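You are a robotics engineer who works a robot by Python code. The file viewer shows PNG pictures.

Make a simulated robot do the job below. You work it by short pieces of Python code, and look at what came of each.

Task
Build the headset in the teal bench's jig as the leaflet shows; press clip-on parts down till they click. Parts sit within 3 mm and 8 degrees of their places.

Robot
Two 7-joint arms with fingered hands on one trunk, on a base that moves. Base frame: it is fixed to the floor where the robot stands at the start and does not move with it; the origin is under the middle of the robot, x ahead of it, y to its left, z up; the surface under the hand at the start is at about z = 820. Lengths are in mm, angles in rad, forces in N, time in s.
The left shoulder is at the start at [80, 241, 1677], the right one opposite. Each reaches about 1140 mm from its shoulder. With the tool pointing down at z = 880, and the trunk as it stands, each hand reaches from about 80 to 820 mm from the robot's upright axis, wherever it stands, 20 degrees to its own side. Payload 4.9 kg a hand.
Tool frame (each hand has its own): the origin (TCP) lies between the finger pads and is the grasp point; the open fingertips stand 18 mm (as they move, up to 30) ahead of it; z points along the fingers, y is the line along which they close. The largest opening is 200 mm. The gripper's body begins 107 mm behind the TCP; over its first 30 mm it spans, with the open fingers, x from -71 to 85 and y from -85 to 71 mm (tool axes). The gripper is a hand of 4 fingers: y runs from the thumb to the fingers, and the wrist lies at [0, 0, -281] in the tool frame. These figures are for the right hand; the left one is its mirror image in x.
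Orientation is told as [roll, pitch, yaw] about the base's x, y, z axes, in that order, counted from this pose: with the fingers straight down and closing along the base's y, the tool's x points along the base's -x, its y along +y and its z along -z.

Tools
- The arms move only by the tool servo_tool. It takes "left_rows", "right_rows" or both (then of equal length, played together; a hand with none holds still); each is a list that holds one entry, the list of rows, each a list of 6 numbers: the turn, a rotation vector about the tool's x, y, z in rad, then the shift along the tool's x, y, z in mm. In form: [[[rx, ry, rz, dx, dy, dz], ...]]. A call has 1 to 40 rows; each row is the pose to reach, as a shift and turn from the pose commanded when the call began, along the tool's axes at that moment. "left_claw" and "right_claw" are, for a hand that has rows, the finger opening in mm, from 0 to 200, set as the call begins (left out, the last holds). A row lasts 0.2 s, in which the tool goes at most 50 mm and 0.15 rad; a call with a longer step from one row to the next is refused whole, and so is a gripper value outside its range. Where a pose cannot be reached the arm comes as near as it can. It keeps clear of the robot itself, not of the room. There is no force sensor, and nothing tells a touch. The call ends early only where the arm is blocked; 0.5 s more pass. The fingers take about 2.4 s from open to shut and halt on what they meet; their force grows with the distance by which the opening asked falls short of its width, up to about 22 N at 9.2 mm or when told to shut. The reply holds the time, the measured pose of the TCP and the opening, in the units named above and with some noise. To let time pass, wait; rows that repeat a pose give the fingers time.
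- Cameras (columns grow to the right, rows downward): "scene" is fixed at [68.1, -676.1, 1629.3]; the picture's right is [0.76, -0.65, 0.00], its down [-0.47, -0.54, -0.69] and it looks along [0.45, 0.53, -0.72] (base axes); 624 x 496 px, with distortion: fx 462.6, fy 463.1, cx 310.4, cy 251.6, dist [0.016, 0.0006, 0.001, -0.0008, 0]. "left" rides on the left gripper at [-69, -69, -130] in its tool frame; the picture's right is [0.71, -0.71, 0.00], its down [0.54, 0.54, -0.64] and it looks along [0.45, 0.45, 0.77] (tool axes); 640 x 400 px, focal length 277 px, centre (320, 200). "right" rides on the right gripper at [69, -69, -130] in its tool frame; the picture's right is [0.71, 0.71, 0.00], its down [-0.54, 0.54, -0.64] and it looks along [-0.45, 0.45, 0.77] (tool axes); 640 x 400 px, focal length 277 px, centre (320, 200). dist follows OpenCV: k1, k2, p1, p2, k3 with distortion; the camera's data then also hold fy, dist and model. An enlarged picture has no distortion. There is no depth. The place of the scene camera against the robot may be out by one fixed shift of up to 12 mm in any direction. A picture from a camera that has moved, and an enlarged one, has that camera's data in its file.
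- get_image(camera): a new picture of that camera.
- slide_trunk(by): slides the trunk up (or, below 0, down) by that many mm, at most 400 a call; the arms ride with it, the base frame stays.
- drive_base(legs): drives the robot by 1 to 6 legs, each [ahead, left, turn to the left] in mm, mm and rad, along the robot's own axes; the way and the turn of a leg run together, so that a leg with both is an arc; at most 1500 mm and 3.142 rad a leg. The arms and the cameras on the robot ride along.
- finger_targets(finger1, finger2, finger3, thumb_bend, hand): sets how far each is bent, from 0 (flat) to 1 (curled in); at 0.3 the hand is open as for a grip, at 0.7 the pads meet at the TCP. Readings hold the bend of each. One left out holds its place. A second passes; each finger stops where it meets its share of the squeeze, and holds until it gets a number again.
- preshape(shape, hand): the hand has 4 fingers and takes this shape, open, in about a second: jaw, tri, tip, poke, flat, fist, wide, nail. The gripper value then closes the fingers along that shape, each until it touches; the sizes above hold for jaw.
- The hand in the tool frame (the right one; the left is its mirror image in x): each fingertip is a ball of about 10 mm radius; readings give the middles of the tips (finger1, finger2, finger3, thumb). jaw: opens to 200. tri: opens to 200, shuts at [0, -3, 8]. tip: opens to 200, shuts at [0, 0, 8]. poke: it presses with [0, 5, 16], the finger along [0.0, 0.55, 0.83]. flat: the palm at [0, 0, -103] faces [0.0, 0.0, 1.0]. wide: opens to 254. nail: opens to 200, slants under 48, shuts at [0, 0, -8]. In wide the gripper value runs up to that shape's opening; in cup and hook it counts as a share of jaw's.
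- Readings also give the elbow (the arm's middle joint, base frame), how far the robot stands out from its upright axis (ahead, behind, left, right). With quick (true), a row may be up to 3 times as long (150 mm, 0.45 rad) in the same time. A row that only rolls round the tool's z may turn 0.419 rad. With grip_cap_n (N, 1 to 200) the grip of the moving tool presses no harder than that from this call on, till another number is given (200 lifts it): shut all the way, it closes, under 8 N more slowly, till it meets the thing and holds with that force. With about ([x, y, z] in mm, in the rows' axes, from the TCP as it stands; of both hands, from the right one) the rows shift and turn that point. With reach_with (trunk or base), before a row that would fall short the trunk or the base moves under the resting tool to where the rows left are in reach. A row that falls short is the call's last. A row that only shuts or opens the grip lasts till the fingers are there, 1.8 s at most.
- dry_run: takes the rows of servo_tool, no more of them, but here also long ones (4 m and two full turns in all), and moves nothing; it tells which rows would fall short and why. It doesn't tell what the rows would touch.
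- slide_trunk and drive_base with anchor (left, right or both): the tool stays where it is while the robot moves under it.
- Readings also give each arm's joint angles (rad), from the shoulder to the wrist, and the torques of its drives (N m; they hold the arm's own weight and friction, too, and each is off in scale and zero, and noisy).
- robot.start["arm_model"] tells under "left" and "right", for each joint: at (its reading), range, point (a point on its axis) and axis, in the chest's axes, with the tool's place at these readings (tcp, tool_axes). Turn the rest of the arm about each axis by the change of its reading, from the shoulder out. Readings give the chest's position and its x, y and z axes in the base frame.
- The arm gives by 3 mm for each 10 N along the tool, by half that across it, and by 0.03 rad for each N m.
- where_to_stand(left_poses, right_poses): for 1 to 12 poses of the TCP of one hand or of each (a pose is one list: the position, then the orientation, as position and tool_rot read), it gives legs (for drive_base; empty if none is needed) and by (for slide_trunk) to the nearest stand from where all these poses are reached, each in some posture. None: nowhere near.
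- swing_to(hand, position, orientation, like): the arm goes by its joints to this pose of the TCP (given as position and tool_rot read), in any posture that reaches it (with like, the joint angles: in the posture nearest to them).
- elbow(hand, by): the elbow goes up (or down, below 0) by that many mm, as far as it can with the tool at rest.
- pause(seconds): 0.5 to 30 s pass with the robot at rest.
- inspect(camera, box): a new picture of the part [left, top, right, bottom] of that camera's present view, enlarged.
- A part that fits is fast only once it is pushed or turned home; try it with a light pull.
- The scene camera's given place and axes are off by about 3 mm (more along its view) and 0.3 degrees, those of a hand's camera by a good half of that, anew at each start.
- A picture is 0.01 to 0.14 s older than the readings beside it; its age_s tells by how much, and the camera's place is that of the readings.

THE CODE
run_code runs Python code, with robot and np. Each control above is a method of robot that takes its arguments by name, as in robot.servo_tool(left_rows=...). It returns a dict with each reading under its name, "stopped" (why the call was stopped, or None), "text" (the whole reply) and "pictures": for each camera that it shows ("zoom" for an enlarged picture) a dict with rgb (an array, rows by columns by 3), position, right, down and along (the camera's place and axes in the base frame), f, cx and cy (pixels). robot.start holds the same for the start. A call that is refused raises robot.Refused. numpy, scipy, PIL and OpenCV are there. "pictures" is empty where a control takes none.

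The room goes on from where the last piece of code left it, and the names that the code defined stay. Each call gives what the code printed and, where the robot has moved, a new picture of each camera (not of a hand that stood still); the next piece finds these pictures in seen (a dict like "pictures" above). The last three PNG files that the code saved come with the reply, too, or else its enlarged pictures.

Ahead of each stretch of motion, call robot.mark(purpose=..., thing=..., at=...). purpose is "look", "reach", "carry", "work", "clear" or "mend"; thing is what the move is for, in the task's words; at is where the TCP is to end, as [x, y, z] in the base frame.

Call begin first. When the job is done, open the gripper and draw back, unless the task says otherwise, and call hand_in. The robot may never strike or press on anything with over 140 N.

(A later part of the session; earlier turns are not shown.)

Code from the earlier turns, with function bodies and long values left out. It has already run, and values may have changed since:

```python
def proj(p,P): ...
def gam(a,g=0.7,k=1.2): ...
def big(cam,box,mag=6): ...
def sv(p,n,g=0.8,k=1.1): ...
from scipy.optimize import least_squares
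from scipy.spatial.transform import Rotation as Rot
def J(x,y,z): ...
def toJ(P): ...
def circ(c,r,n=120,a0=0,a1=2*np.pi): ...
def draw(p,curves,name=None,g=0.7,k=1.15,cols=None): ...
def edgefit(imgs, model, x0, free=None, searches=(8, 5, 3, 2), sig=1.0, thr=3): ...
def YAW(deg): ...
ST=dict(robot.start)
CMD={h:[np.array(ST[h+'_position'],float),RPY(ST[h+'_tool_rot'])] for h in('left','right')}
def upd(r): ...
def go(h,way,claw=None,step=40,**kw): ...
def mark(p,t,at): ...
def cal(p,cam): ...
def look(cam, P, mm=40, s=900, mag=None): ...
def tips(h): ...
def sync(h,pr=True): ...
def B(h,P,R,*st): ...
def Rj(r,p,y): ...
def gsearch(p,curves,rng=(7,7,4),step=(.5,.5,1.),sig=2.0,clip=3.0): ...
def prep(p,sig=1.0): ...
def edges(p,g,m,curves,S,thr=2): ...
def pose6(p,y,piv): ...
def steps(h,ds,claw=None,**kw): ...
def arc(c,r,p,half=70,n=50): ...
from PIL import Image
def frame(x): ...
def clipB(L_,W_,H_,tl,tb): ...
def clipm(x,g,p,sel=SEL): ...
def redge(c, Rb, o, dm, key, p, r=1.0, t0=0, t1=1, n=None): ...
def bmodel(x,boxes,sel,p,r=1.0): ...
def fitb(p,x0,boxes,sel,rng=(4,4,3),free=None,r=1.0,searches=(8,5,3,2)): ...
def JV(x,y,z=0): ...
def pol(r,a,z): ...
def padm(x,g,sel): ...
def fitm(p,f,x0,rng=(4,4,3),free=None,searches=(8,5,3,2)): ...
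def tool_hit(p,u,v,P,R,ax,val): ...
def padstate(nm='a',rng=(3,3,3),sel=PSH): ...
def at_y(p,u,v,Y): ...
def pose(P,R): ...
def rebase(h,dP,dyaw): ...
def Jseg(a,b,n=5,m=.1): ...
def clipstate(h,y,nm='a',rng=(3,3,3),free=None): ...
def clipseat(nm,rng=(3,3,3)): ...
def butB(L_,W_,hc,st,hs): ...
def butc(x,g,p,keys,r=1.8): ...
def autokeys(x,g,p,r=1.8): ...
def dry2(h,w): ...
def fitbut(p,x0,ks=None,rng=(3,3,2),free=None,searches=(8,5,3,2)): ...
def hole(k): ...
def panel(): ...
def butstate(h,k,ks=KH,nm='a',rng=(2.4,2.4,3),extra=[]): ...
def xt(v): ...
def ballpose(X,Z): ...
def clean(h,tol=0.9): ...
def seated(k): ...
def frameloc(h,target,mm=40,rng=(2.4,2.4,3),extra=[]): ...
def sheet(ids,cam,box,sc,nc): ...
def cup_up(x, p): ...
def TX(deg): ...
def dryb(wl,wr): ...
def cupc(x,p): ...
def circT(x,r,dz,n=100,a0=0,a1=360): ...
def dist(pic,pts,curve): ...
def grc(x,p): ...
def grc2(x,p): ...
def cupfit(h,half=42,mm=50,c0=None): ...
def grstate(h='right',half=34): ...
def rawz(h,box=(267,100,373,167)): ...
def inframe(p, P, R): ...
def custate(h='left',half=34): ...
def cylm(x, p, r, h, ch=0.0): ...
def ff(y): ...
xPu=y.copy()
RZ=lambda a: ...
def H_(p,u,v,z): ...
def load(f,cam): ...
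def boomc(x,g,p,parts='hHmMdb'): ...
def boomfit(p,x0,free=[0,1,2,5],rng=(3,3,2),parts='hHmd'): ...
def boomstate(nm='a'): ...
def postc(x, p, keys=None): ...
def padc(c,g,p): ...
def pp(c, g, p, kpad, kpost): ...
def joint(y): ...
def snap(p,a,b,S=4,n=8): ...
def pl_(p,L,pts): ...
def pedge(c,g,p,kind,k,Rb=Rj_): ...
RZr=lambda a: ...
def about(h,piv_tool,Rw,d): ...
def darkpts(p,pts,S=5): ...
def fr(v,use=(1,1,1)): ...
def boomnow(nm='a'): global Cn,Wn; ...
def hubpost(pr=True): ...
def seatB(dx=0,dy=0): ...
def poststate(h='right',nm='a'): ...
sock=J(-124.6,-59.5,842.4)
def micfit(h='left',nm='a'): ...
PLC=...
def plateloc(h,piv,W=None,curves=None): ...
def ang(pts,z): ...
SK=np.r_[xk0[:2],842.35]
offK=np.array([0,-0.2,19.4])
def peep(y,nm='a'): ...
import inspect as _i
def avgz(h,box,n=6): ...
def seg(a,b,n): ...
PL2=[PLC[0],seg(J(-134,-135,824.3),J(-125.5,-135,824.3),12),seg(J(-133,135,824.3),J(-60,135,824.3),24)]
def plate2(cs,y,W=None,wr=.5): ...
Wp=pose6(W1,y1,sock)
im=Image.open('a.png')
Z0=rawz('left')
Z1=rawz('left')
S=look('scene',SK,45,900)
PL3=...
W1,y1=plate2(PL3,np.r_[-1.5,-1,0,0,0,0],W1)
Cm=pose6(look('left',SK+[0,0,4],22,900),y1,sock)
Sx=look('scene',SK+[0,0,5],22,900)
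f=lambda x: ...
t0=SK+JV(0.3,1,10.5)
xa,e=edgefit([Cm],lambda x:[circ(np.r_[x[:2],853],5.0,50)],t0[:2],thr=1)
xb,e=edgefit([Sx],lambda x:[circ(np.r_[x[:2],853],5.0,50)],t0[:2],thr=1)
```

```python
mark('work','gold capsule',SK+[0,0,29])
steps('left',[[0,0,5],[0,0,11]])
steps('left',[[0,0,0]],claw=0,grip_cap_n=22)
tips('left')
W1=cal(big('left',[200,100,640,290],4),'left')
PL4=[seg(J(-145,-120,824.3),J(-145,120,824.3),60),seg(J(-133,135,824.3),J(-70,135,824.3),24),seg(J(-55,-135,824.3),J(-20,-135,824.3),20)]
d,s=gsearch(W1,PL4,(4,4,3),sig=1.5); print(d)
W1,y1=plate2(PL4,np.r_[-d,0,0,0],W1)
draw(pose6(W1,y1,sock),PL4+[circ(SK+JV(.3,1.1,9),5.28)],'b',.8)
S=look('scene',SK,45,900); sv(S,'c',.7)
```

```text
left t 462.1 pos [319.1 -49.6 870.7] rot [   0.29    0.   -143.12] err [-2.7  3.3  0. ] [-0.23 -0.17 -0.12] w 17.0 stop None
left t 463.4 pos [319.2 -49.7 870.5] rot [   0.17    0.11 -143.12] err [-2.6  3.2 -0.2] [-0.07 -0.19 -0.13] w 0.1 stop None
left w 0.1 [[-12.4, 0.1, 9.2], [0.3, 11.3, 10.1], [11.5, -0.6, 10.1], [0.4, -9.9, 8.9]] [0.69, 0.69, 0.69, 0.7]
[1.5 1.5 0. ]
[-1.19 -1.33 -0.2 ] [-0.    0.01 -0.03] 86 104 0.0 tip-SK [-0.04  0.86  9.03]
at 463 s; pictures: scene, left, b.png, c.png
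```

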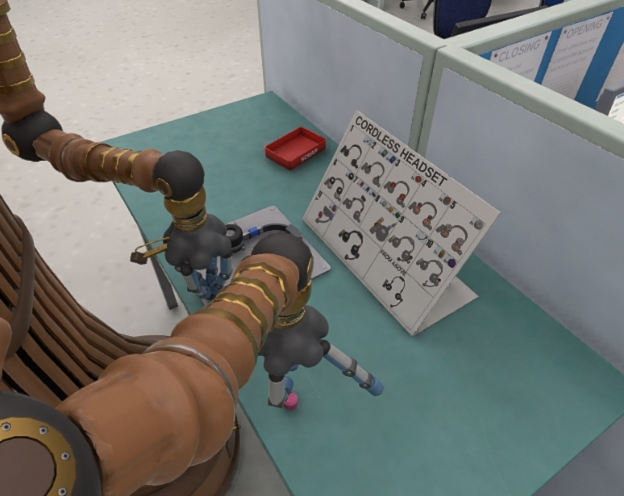

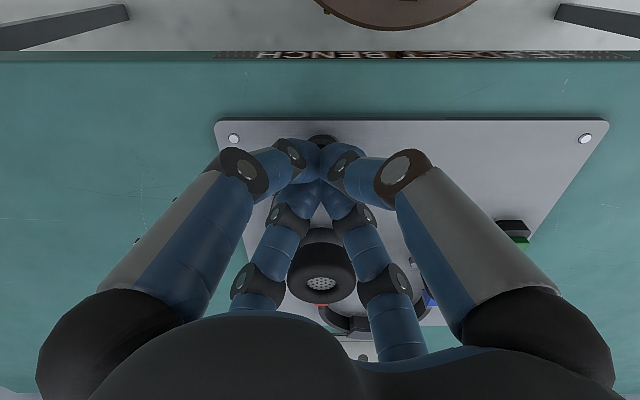

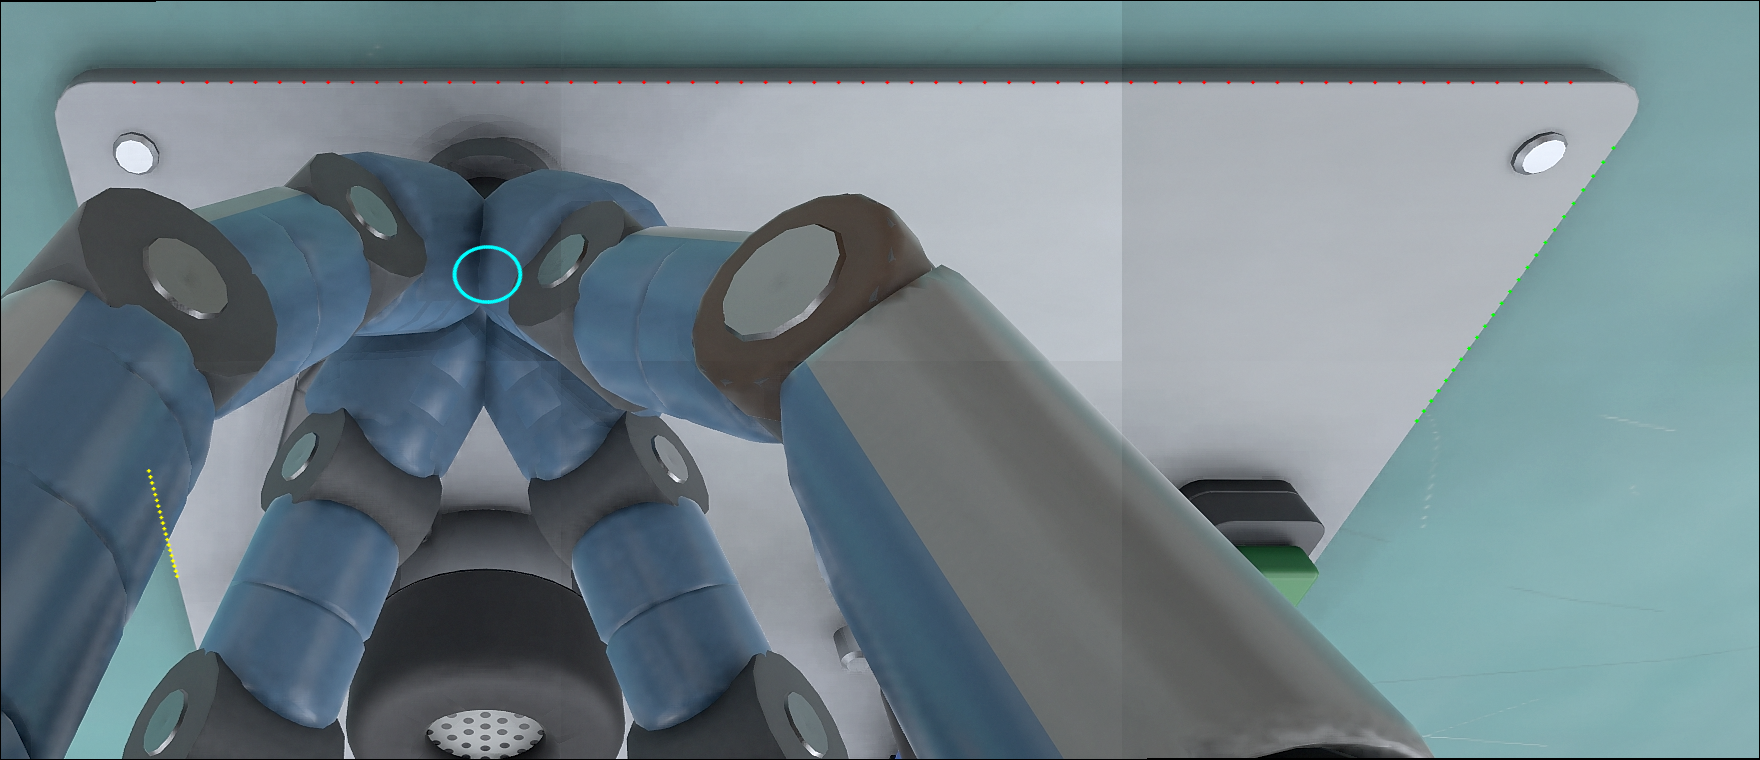

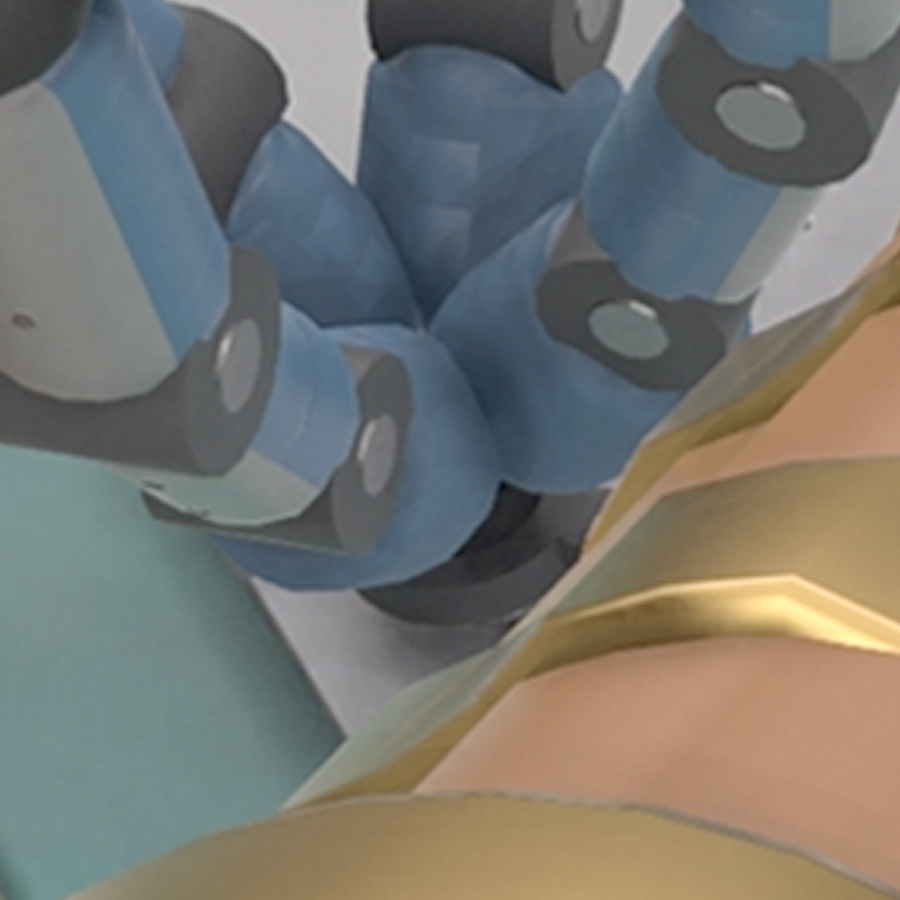

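```python
def loc4(cs=None):
    cs=cs or [seg(J(-145,-120,824.3),J(-145,120,824.3),60),seg(J(-133,135,824.3),J(-70,135,824.3),24),seg(J(-134,-135,824.3),J(-128,-135,824.3),8),seg(J(-25,-135,824.3),J(-5,-135,824.3),12)]
    W1=cal(big('left',[200,100,640,290],4),'left'); d,s=gsearch(W1,cs,(4,4,3),sig=1.5)
    W1,y1=plate2(cs,np.r_[-d,0,0,0],W1); draw(pose6(W1,y1,sock),cs,'b',.8); return W1,y1
mark('work','gold capsule',SK+[0,0,24])
d=JV(.2,.2,0)
steps('left',[d+[0,0,-3],d+[0,0,-6],d+[0,0,-8.5],d+[0,0,-10.5],d+[0,0,-10.5]])
tips('left'); sync('left'); W1,y1=loc4()
S=look('scene',SK,45,900); sv(S,'c',.7)
```

```text
left t 464.6 pos [319.1 -51.7 869. ] rot [   0.4     0.06 -143.24] err [-3.   1.1  8.8] [-0.29 -0.29 -0.24] w 0.1 stop None
left w 0.1 [[-10.9, 0.2, 9.8], [-0.9, 10.7, 10.4], [11.7, 1.2, 10.6], [0.0, -9.4, 9.7]] [0.69, 0.68, 0.68, 0.7]
left now [319.53 -52.11 869.31] [   0.38    0.05 -143.12] off [-2.53  0.67  9.13] [-0.27 -0.27 -0.12] 0
[-0.46 -0.47 -0.8 ] [ 0.01 -0.03 -0.06] 92 104 0.02 tip-SK [0.59 0.41 6.76]
at 465 s; pictures: scene, b.png, c.png
```

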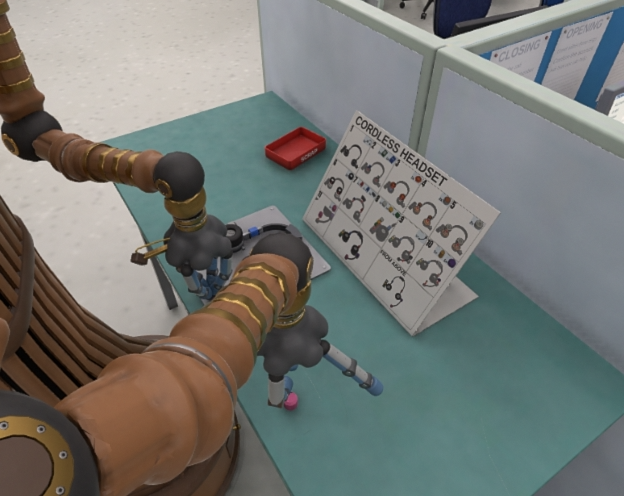

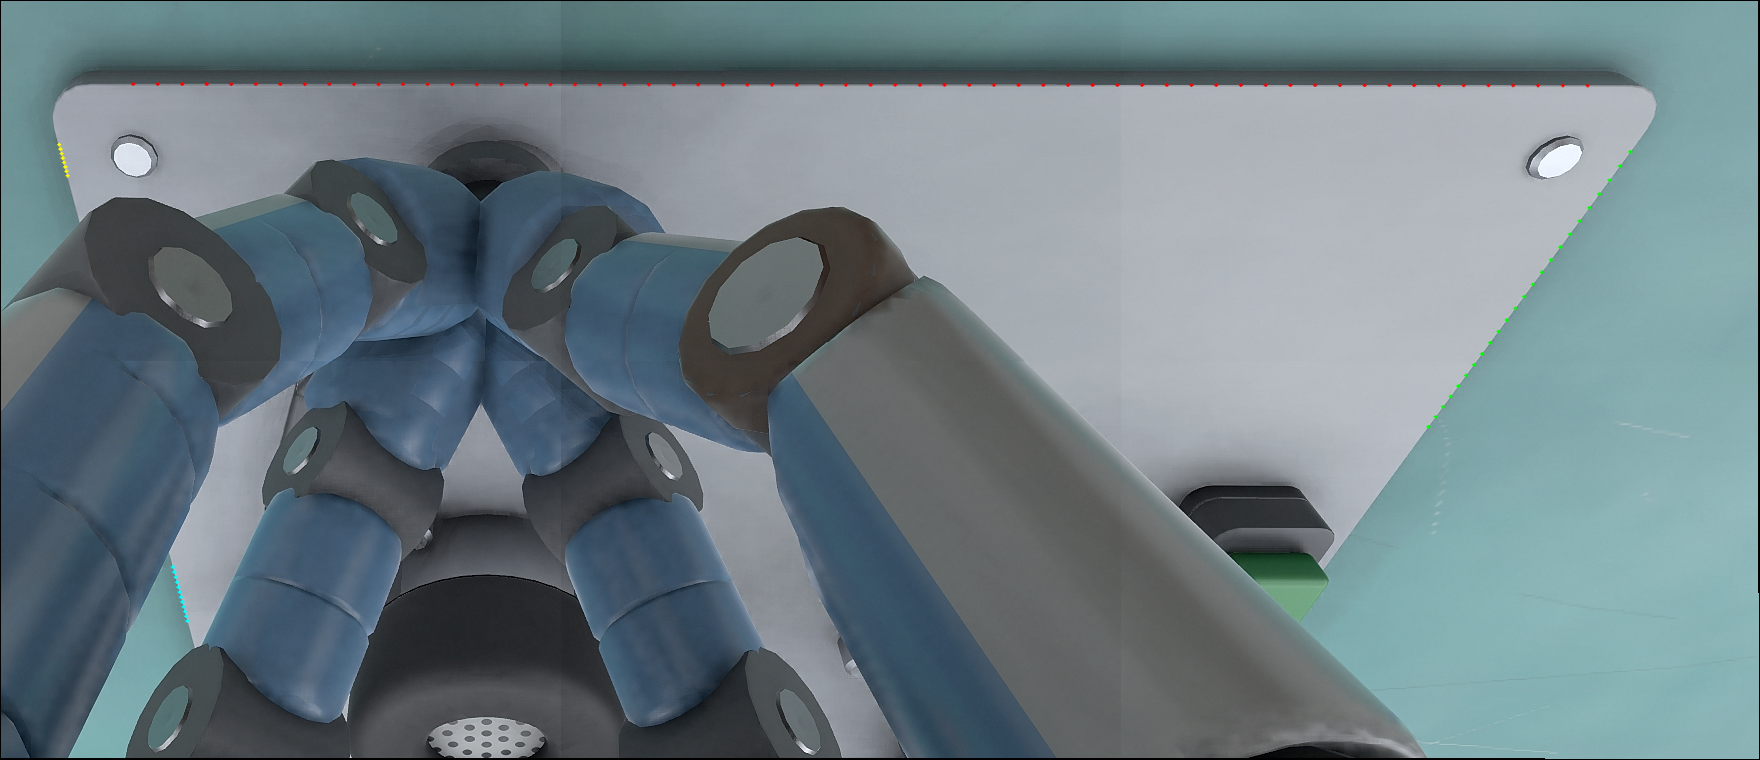

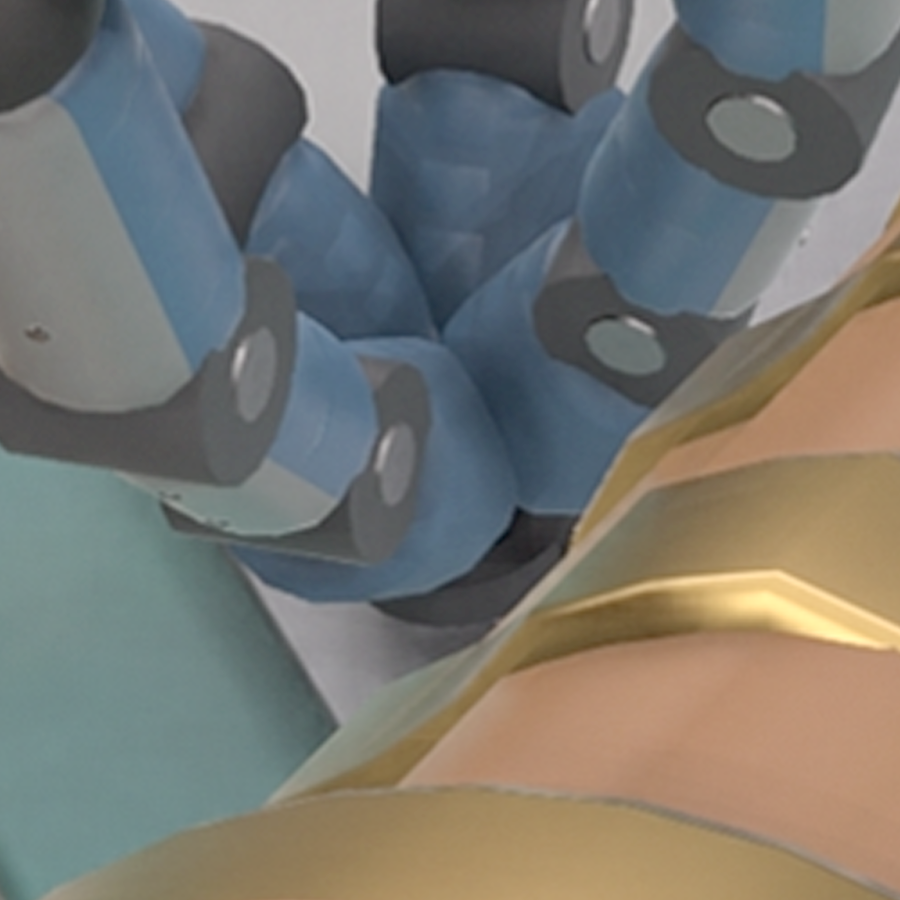

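```python
L=big('scene',[300,100,510,345],5); sv(L,'a',.9)
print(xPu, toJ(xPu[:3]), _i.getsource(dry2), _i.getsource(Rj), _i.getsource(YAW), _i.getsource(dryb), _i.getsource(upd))
print(ST.get('left_joints'), ST.get('left_elbow'), ST.get('chest'))
print([k for k in ST.keys()])
```

```text
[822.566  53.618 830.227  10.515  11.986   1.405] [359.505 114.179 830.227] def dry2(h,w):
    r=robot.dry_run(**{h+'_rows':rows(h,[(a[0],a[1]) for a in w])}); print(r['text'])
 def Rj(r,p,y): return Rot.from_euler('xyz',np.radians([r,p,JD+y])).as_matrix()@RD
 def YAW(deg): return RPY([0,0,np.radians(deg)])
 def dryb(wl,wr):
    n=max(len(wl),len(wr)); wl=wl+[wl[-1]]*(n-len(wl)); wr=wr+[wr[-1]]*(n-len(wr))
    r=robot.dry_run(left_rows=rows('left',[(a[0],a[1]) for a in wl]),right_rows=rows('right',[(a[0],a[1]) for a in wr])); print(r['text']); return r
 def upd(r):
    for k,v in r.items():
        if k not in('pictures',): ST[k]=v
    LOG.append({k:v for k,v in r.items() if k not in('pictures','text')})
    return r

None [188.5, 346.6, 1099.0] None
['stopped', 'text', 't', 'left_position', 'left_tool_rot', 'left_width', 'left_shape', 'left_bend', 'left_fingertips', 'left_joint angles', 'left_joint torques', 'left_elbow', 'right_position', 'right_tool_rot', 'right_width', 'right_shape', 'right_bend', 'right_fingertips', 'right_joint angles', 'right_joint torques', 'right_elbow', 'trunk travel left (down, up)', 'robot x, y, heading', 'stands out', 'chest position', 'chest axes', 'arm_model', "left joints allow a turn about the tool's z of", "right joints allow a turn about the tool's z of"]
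at 465 s; pictures: a.png
```

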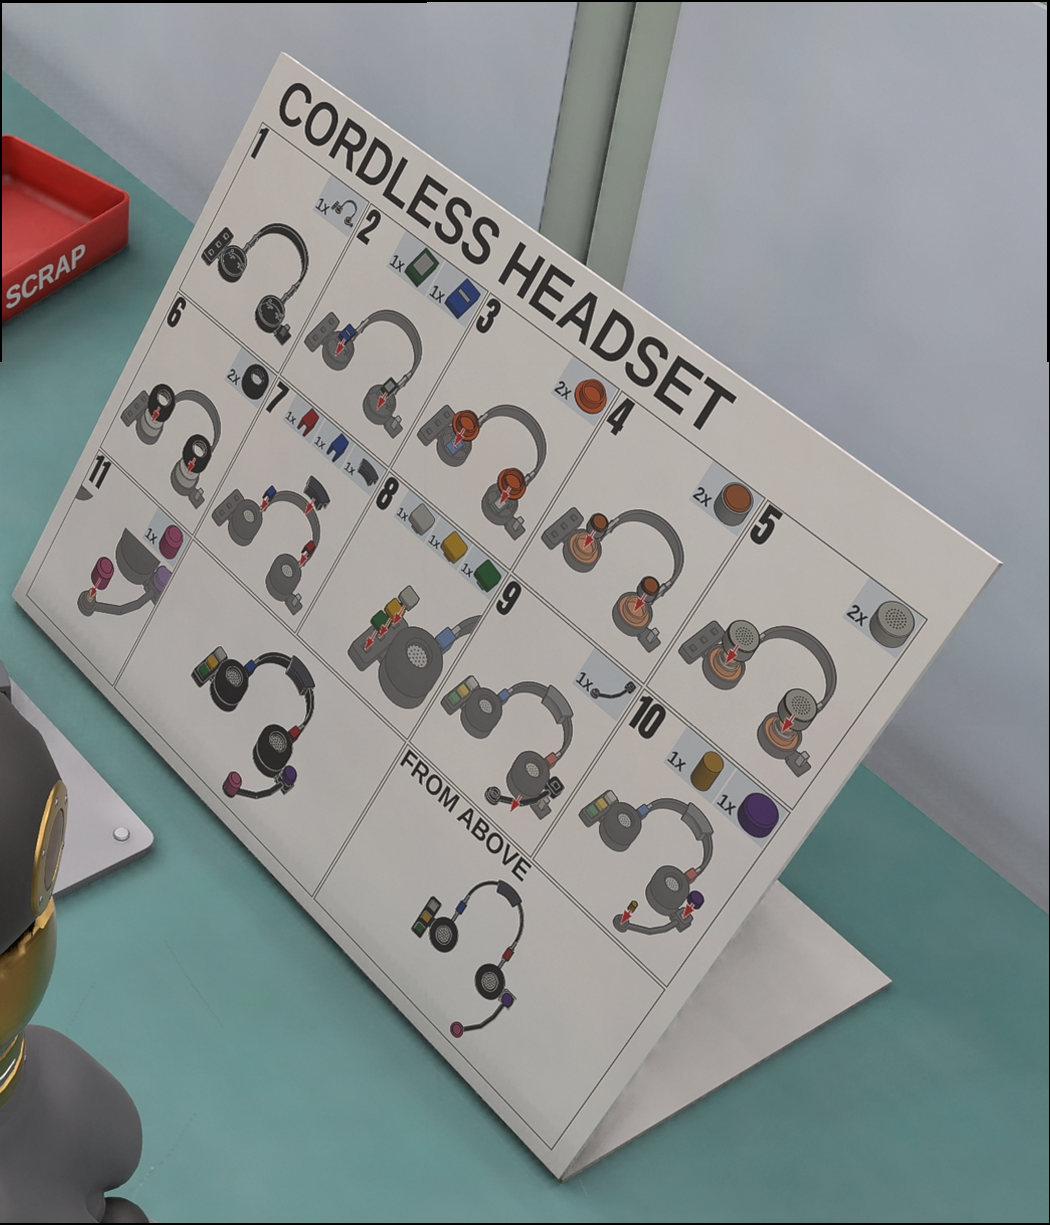

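```python
print(ST["left joints allow a turn about the tool's z of"], ST['left_joint angles'], ST['right_joint angles'])
print([toJ(np.array([a,b,853.])).round(0) for a,b in [(735,302),(746,200),(897,216),(886,318)]])
wl=[B('left',J(-124.5,-61,900),Rj(0,0,-135)),B('left',J(-40,30,930),Rj(0,0,-170)),B('left',J(100,160,930),Rj(0,0,-210)),B('left',J(200,190,930),Rj(0,0,-225)),B('left',J(345,175,905),Rj(0,0,-225)),B('left',J(359.5,114.2,850),Rj(0,0,-225)),B('left',J(359.5,114.2,824),Rj(0,0,-225))]
dry2('left',wl)
dry2('left',wl+[wl[4],wl[3],B('left',J(60,140,930),Rj(0,0,-235)),B('left',J(-15,-104,900),Rj(0,0,-255)),B('left',J(-15,-104,845),Rj(0,0,-255))])
dry2('left',wl+[wl[4],wl[3],B('left',J(60,140,930),Rj(0,0,-190)),B('left',J(-15,-104,900),Rj(0,0,-75)),B('left',J(-15,-104,845),Rj(0,0,-75))])
```

```text
[3.316, -2.793] [-0.375, -0.124, -0.538, 1.904, -0.066, -1.789, 0.318] [1.424, 1.295, -2.361, 2.108, 0.862, -1.107, -0.021]
[array([238., 348., 853.]), array([263., 248., 853.]), array([410., 285., 853.]), array([385., 385., 853.])]
every row is in reach
left fingertips at the last pose, as now bent (base frame): [[816.0, 63.0, 817.0], [814.0, 49.0, 817.0], [829.0, 45.0, 817.0], [830.0, 60.0, 817.0]]
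every row is in reach
left fingertips at the last pose, as now bent (base frame): [[419.0, -98.0, 838.0], [410.0, -109.0, 838.0], [422.0, -119.0, 838.0], [430.0, -107.0, 838.0]]
every row is in reach
left fingertips at the last pose, as now bent (base frame): [[424.0, -119.0, 838.0], [432.0, -108.0, 838.0], [421.0, -97.0, 838.0], [412.0, -110.0, 838.0]]
at 465 s; pictures: scene
```

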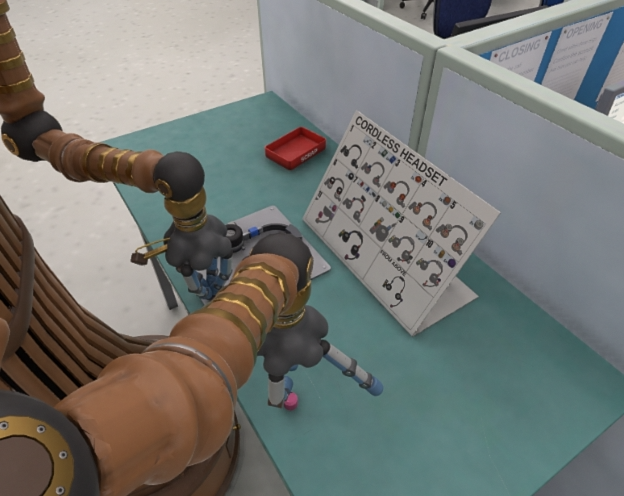

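```python
mark('clear','gold capsule',J(-124.5,-61,905))
p0,R0_=CMD['left']
go('left',[(p0+[0,0,14],R0_,14),B('left',J(-120,-56,910),Rj(0,0,-138))])
mark('reach','purple cap',J(-20,60,935))
go('left',[B('left',J(-20,60,935),Rj(0,0,-175))])
r=upd(robot.preshape(shape='nail',hand='left')); tips('left')
S=look('scene',SK,30,900); sv(S,'c',.6)
```

```text
left t 465.5 pos [324.2 -45.1 911.7] rot [   0.23   -0.06 -146.28] err [-2.3  3.6  0.3] [-0.22 -0.08 -0.22] w 0.1 stop None
left t 467.0 pos [441.3  54.1 937.1] rot [  0.34   0.23 176.7 ] err [-0.5  1.9  0.7] [-0.36 -0.21 -0.25] w 0.1 stop None
left w 188.2 [[-136.6, -0.3, -6.5], [-0.2, 101.5, 11.7], [135.6, 0.0, -4.9], [0.2, -102.3, 10.6]] [0.11, 0.33, 0.12, 0.32]
at 468 s; pictures: scene, left, c.png
```

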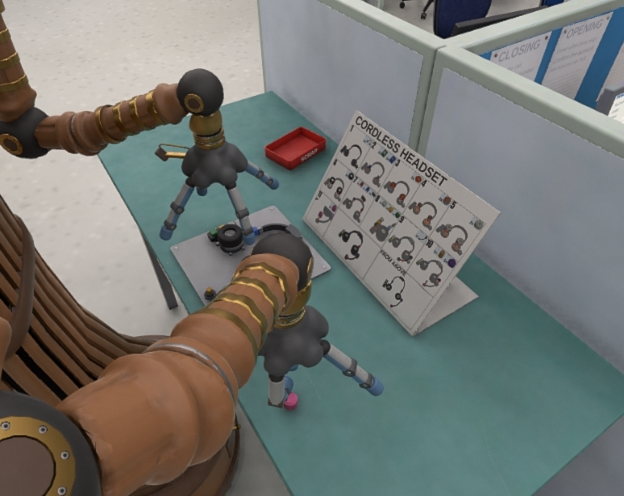

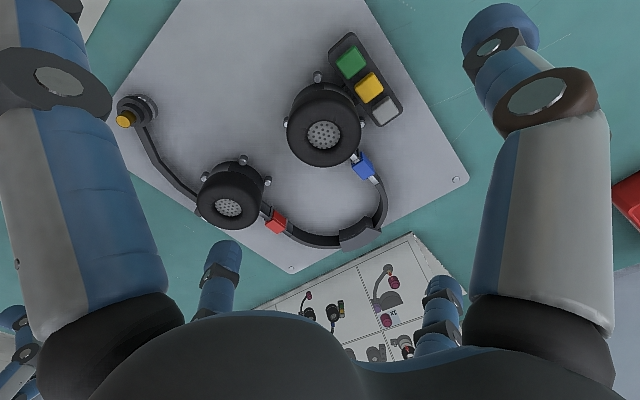

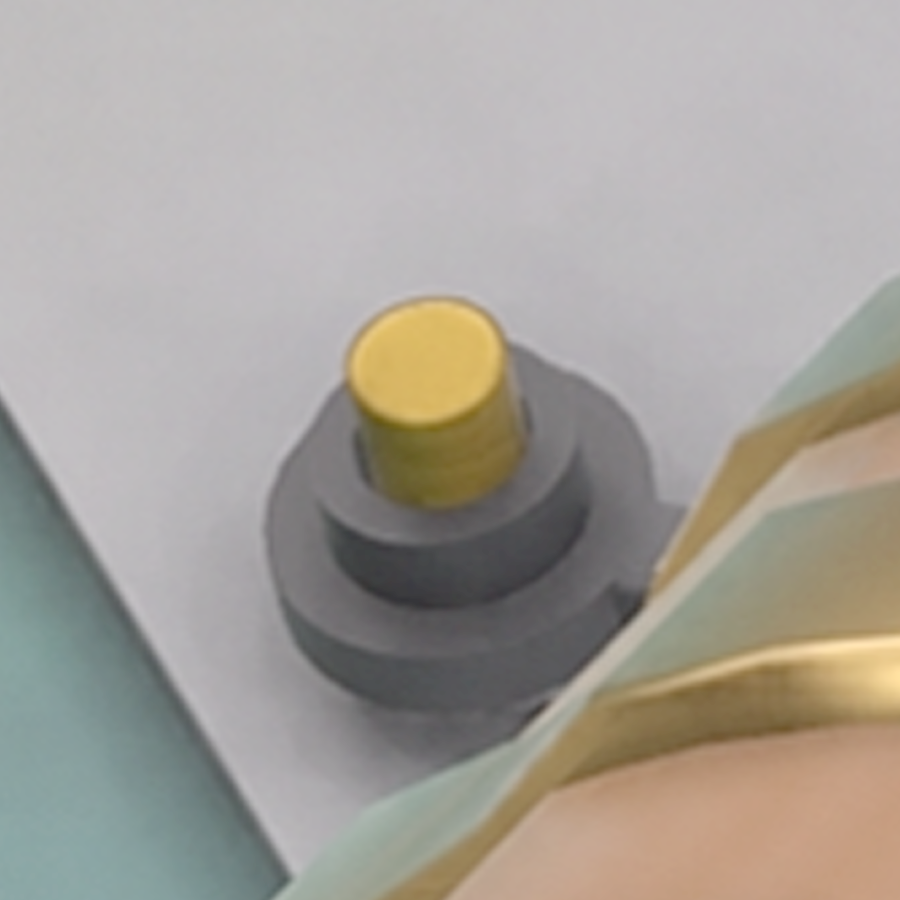

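```python
A=cal(big('left',[100,0,440,280],4),'left'); sv(A,'a',.6)
S=look('scene',SK,22,900)
def micm(x,p):
    c=np.r_[x[:2],842.35]
    return [circ(np.r_[x[:2],x[2]-.2],5.1,40),arc(c,9,p,80,40),arc(c+[0,0,-7],9,p,70,30),arc(c+[0,0,-7],13,p,60,30),arc(c+[0,0,-13],13,p,45,30)]
x0=np.r_[(SK+JV(.3,1,0))[:2],851.3]
d,s=gsearch(S,micm(x0,S),(3,3,0)); xm,e=edgefit([S],lambda x:micm(x,S),x0+d,thr=1); print(toJ(xm),e)
draw(S,micm(xm,S),'b',.55)
Cl=look('left',SK,25,900); sv(Cl,'c',.55)
```

```text
[-124.868  -60.718  850.721] (0.19, 151, 158)
at 468 s; pictures: a.png, b.png, c.png
```

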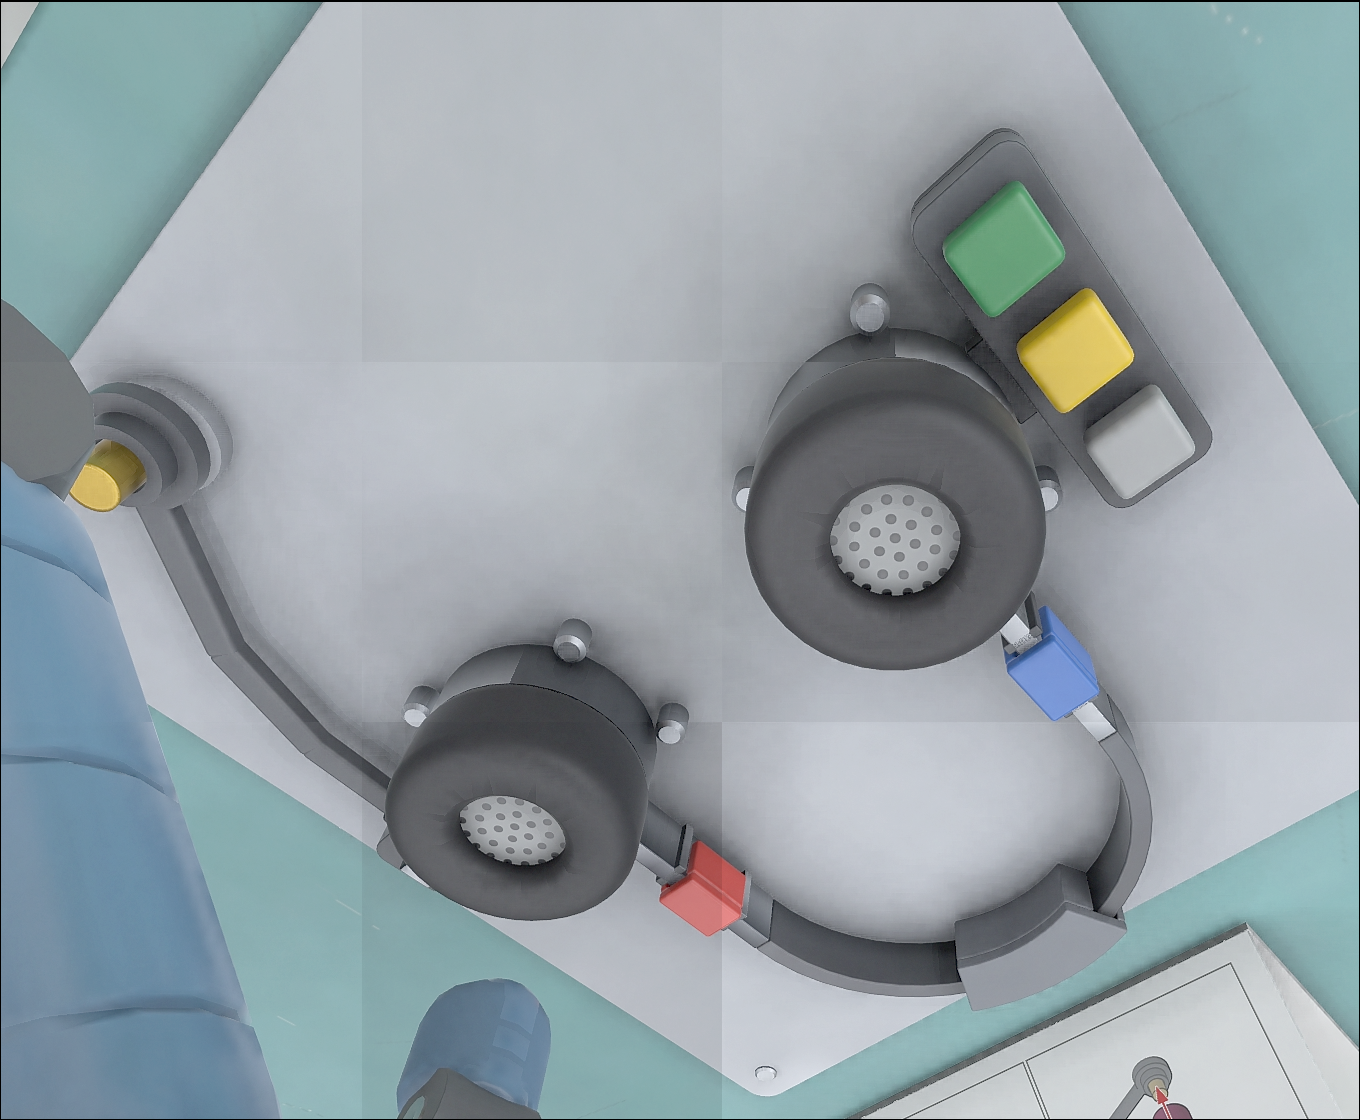

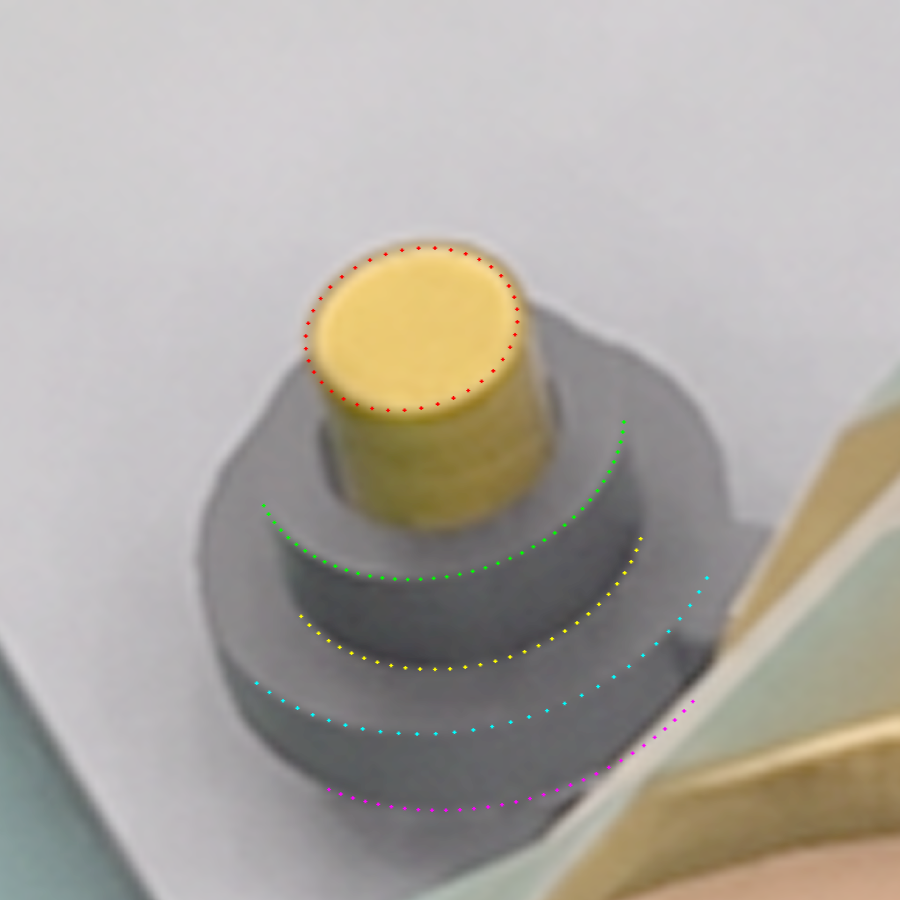

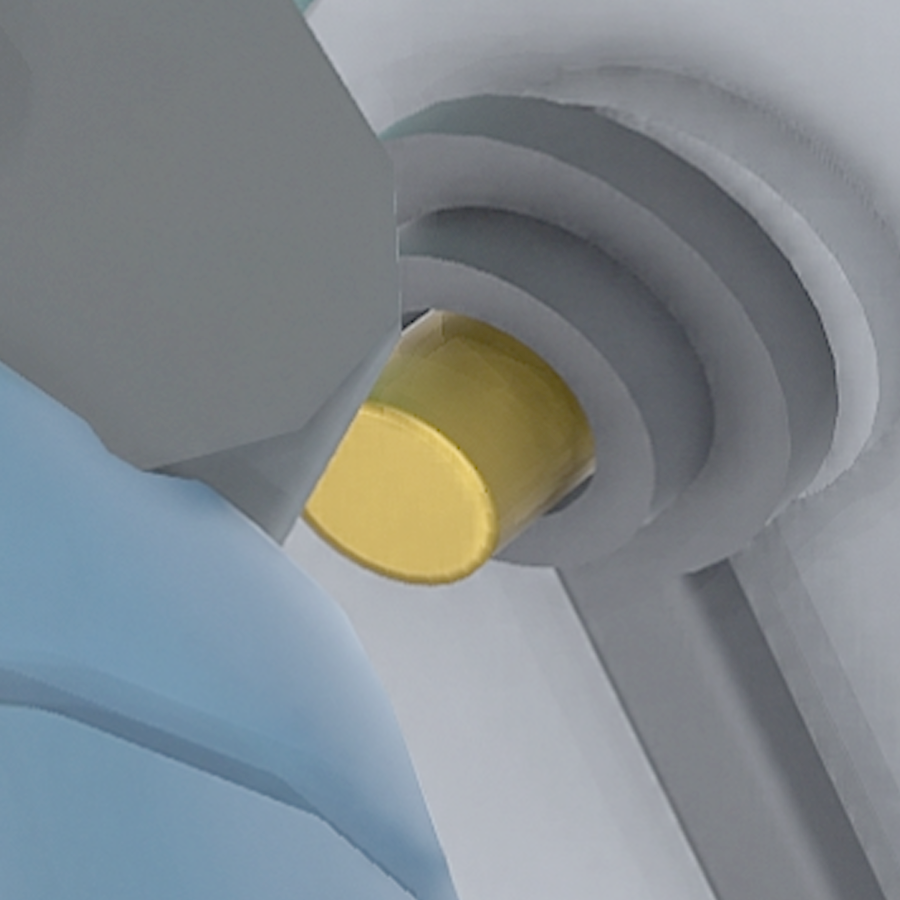

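```python
mark('reach','purple cap',J(352,155,890))
RP=Rj(0,0,-225)
go('left',[B('left',J(90,175,932),Rj(0,0,-208)),B('left',J(200,195,928),RP),B('left',J(335,182,905),RP),B('left',J(352,155,888),RP)],claw=42)
tips('left'); print(ST['left_elbow'])
C=look('left',xPu[:3],30,900); draw(C,[circ(xPu[:3],10.5)],'a',.7)
```

```text
left t 471.2 pos [820.9  96.7 891.7] rot [ -0.11  -0.23 127.02] err [-2.6  2.6  2.3] [0.25 0.05 0.08] w 45.1 stop None
left w 45.1 [[-143.2, 0.7, -10.2], [0.3, 28.7, -9.2], [144.8, -0.1, -12.6], [0.4, -33.5, -6.6]] [0.0, 0.68, 0.0, 0.56]
[428.6, 245.2, 1163.4]
at 471 s; pictures: scene, left, a.png
```

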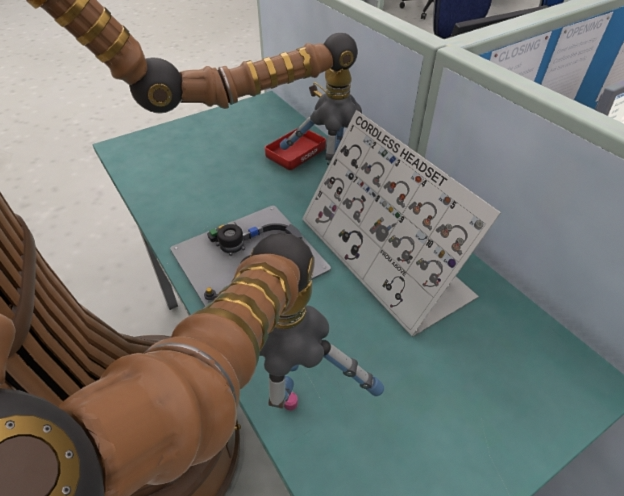

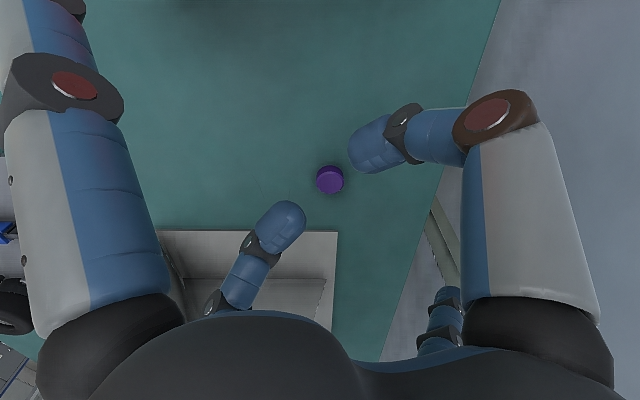

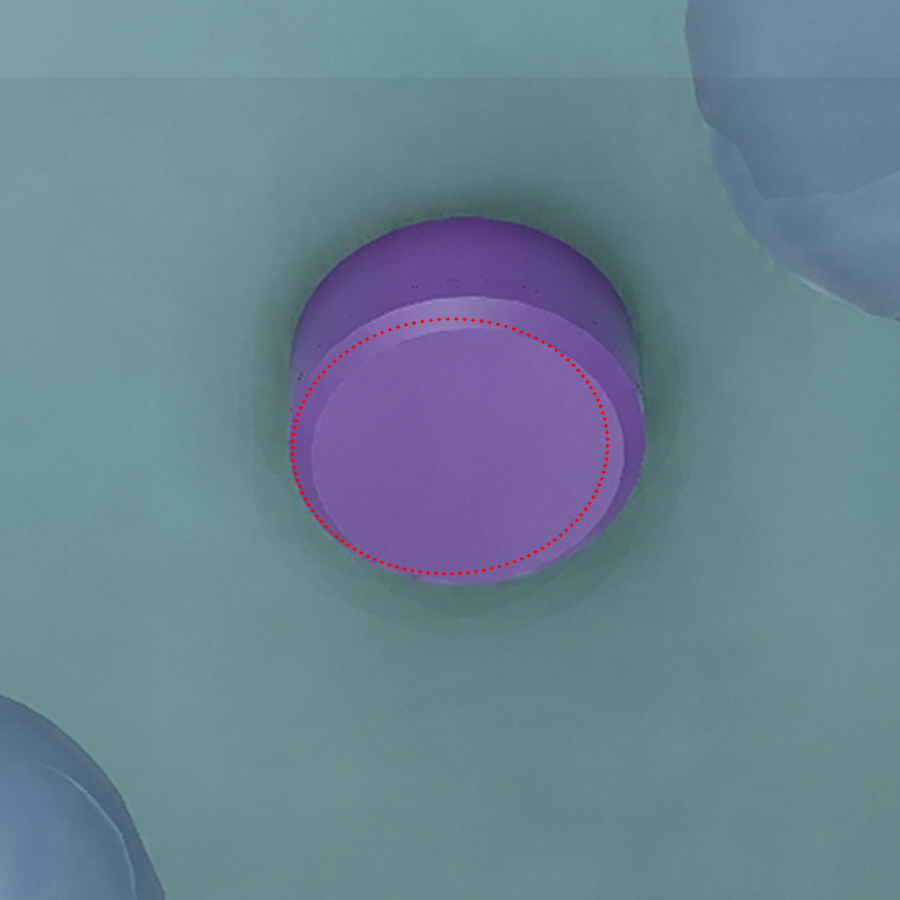

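```python
def capm(x,p): 
    x=np.r_[x[:3],0,0] if len(x)==3 else x
    return [circT(x,10.55,0,50)]+cylm(x,p,12,11.9,1.4)[1:]+[arc(x[:3]+[0,0,-1.4],12,p,70,30)]
def capfit(x0,h='left',nm='a',free=None,rng=(4,4,3)):
    P,R=sync(h,False); C=look(h,x0[:3],24,900); f=lambda x:capm(x,C)
    d,s=gsearch(C,f(x0),rng); x0=np.array(x0,float); x0[:3]+=d; x,e=edgefit([C],f,x0,free=free,thr=1)
    print('cap',toJ(x[:3]).round(2),np.degrees(x[3:]).round(1),e,'in tool',(R.T@(x[:3]-P)).round(2),'P-cmd',(P-CMD[h][0]).round(2)); draw(C,f(x),nm,.6); return x,P,R
x,P,R=capfit(xPu[:3])
tips('left')
```

```text
cap [360.68 113.14 829.68] [] (0.45, 109, 131) in tool [36.05 24.9  60.89] P-cmd [-1.67  1.97  1.28]
left w 45.1 [[-143.2, 0.7, -10.2], [0.3, 28.7, -9.2], [144.8, -0.1, -12.6], [0.4, -33.5, -6.6]] [0.0, 0.68, 0.0, 0.56]
at 471 s; pictures: a.png
```

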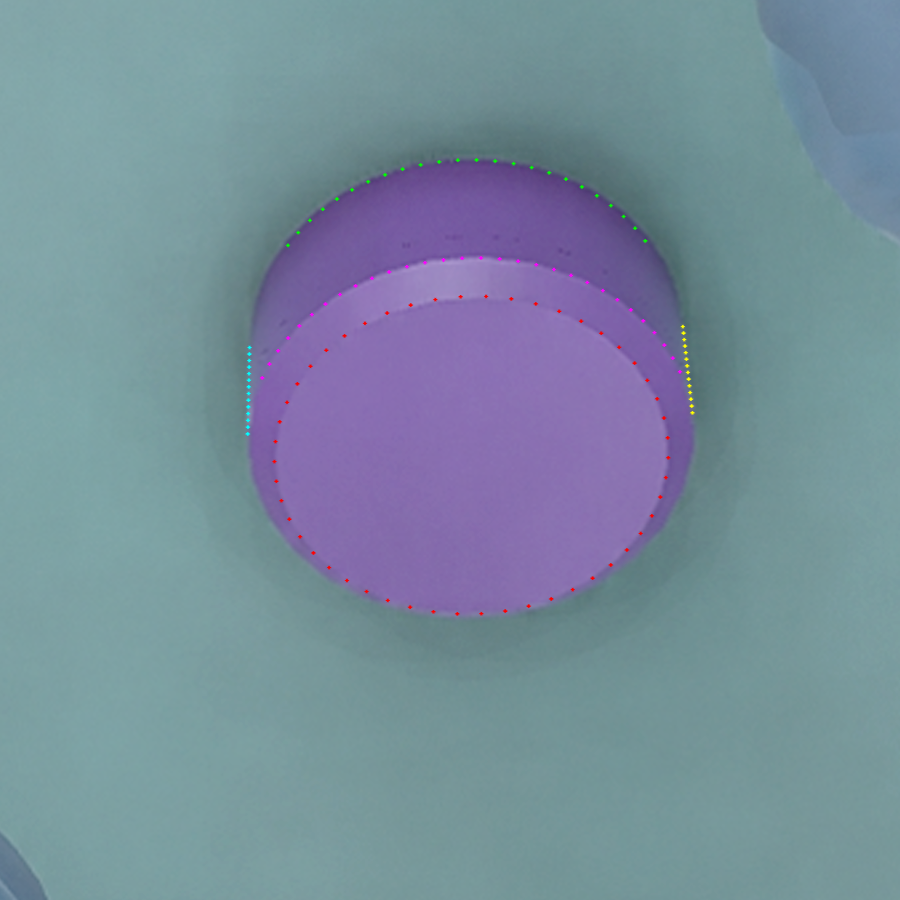

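```python
mark('reach','purple cap',x+[0,0,8])
p0,R0_=CMD['left']; d=x-P
go('left',[(p0+np.r_[d[:2]*.85,-22],R0_,25),(p0+np.r_[d[:2],d[2]+22],R0_,20),(p0+np.r_[d[:2],d[2]+8],R0_,14)],claw=38)
x,P,R=capfit(x); tips('left')
```

```text
left t 472.6 pos [822.4  52.5 839. ] rot [ -0.23   0.11 127.02] err [-2.9  2.   2.6] [ 0.05 -0.25  0.08] w 37.6 stop None
cap [360.38 113.55 829.77] [] (0.42, 100, 123) in tool [-0.   -0.45  8.14] P-cmd [-2.3   2.14  1.51]
left w 37.6 [[-146.2, 0.1, -13.0], [0.0, 29.3, -8.0], [143.2, -0.9, -10.8], [-0.2, -29.3, -7.8]] [0.0, 0.68, 0.0, 0.58]
at 473 s; pictures: scene, left, a.png
```

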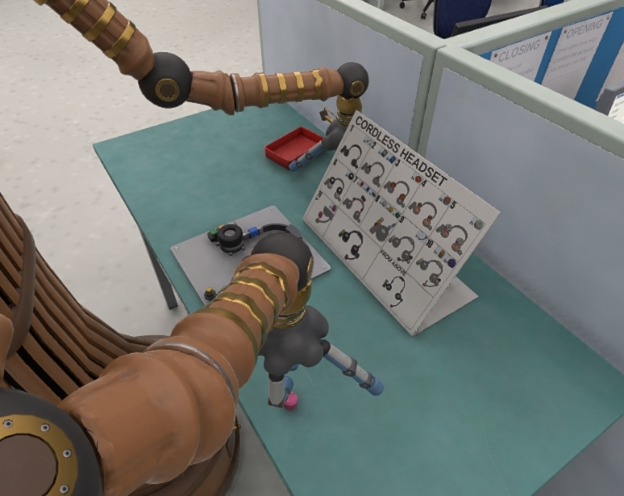

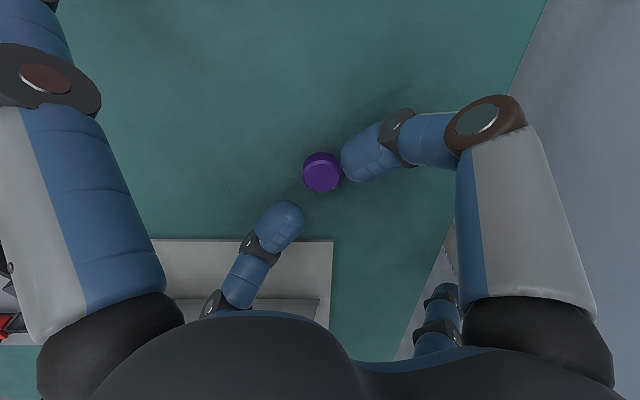

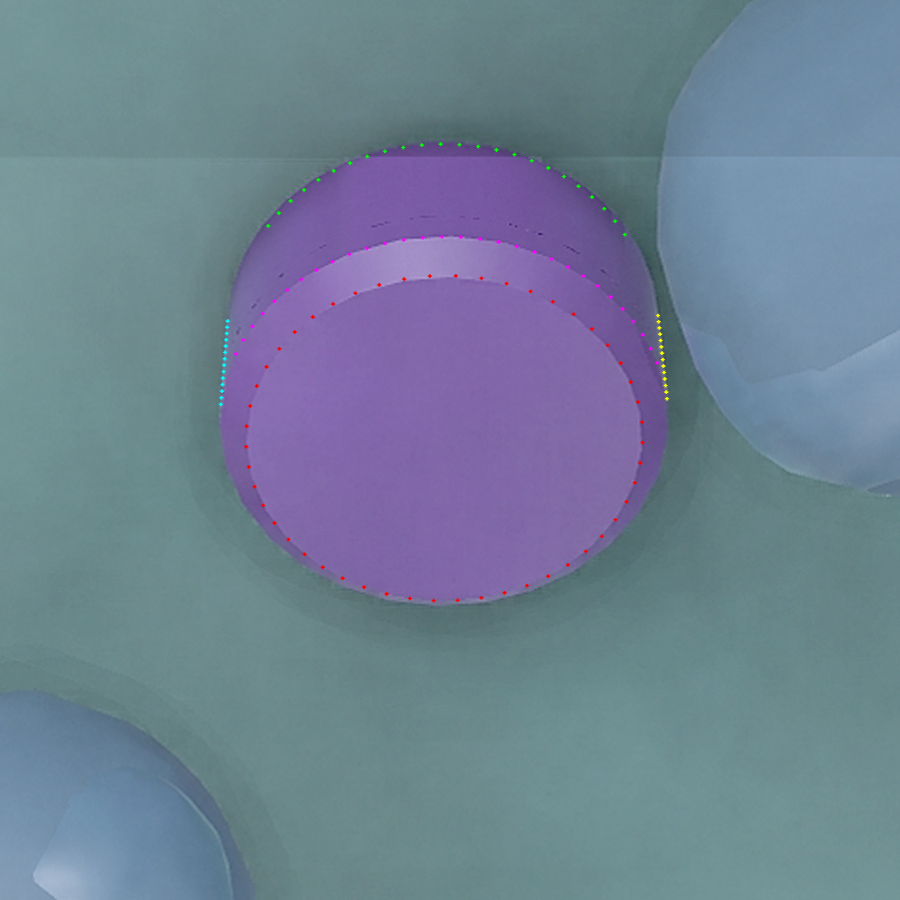

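```python
mark('reach','purple cap',x+[0,0,-8])
d=x-P; d[2]=0
steps('left',[d+[0,0,-8],d+[0,0,-13],d+[0,0,-16]])
x,P,R=capfit(x,nm='b')
steps('left',[[0,0,0]],claw=0,grip_cap_n=6); tips('left')
x,P,R=capfit(x)
```

```text
left t 473.6 pos [824.2  52.6 822.1] rot [ -0.23   0.11 127.02] err [-1.4  1.9  1.7] [ 0.05 -0.25  0.08] w 37.6 stop None
cap [361.33 114.09 828.74] [] (0.43, 97, 122) in tool [-1.14  0.2  -7.8 ] P-cmd [-0.41  1.76  0.54]
left t 475.1 pos [824.2  53.  824. ] rot [ -0.23   0.29 126.91] err [-1.4  2.3  3.6] [-0.09 -0.36 -0.03] w 20.1 stop None
left w 20.1 [[-137.8, -0.8, -5.7], [0.3, 19.2, -8.2], [135.6, -0.3, -4.7], [-0.3, -19.5, -7.8]] [0.11, 0.72, 0.12, 0.61]
cap [361.32 113.91 832.29] [] (0.53, 57, 82) in tool [-1.47 -0.14 -8.82] P-cmd [-0.48  1.1   3.07]
at 475 s; pictures: scene, left, b.png, a.png
```

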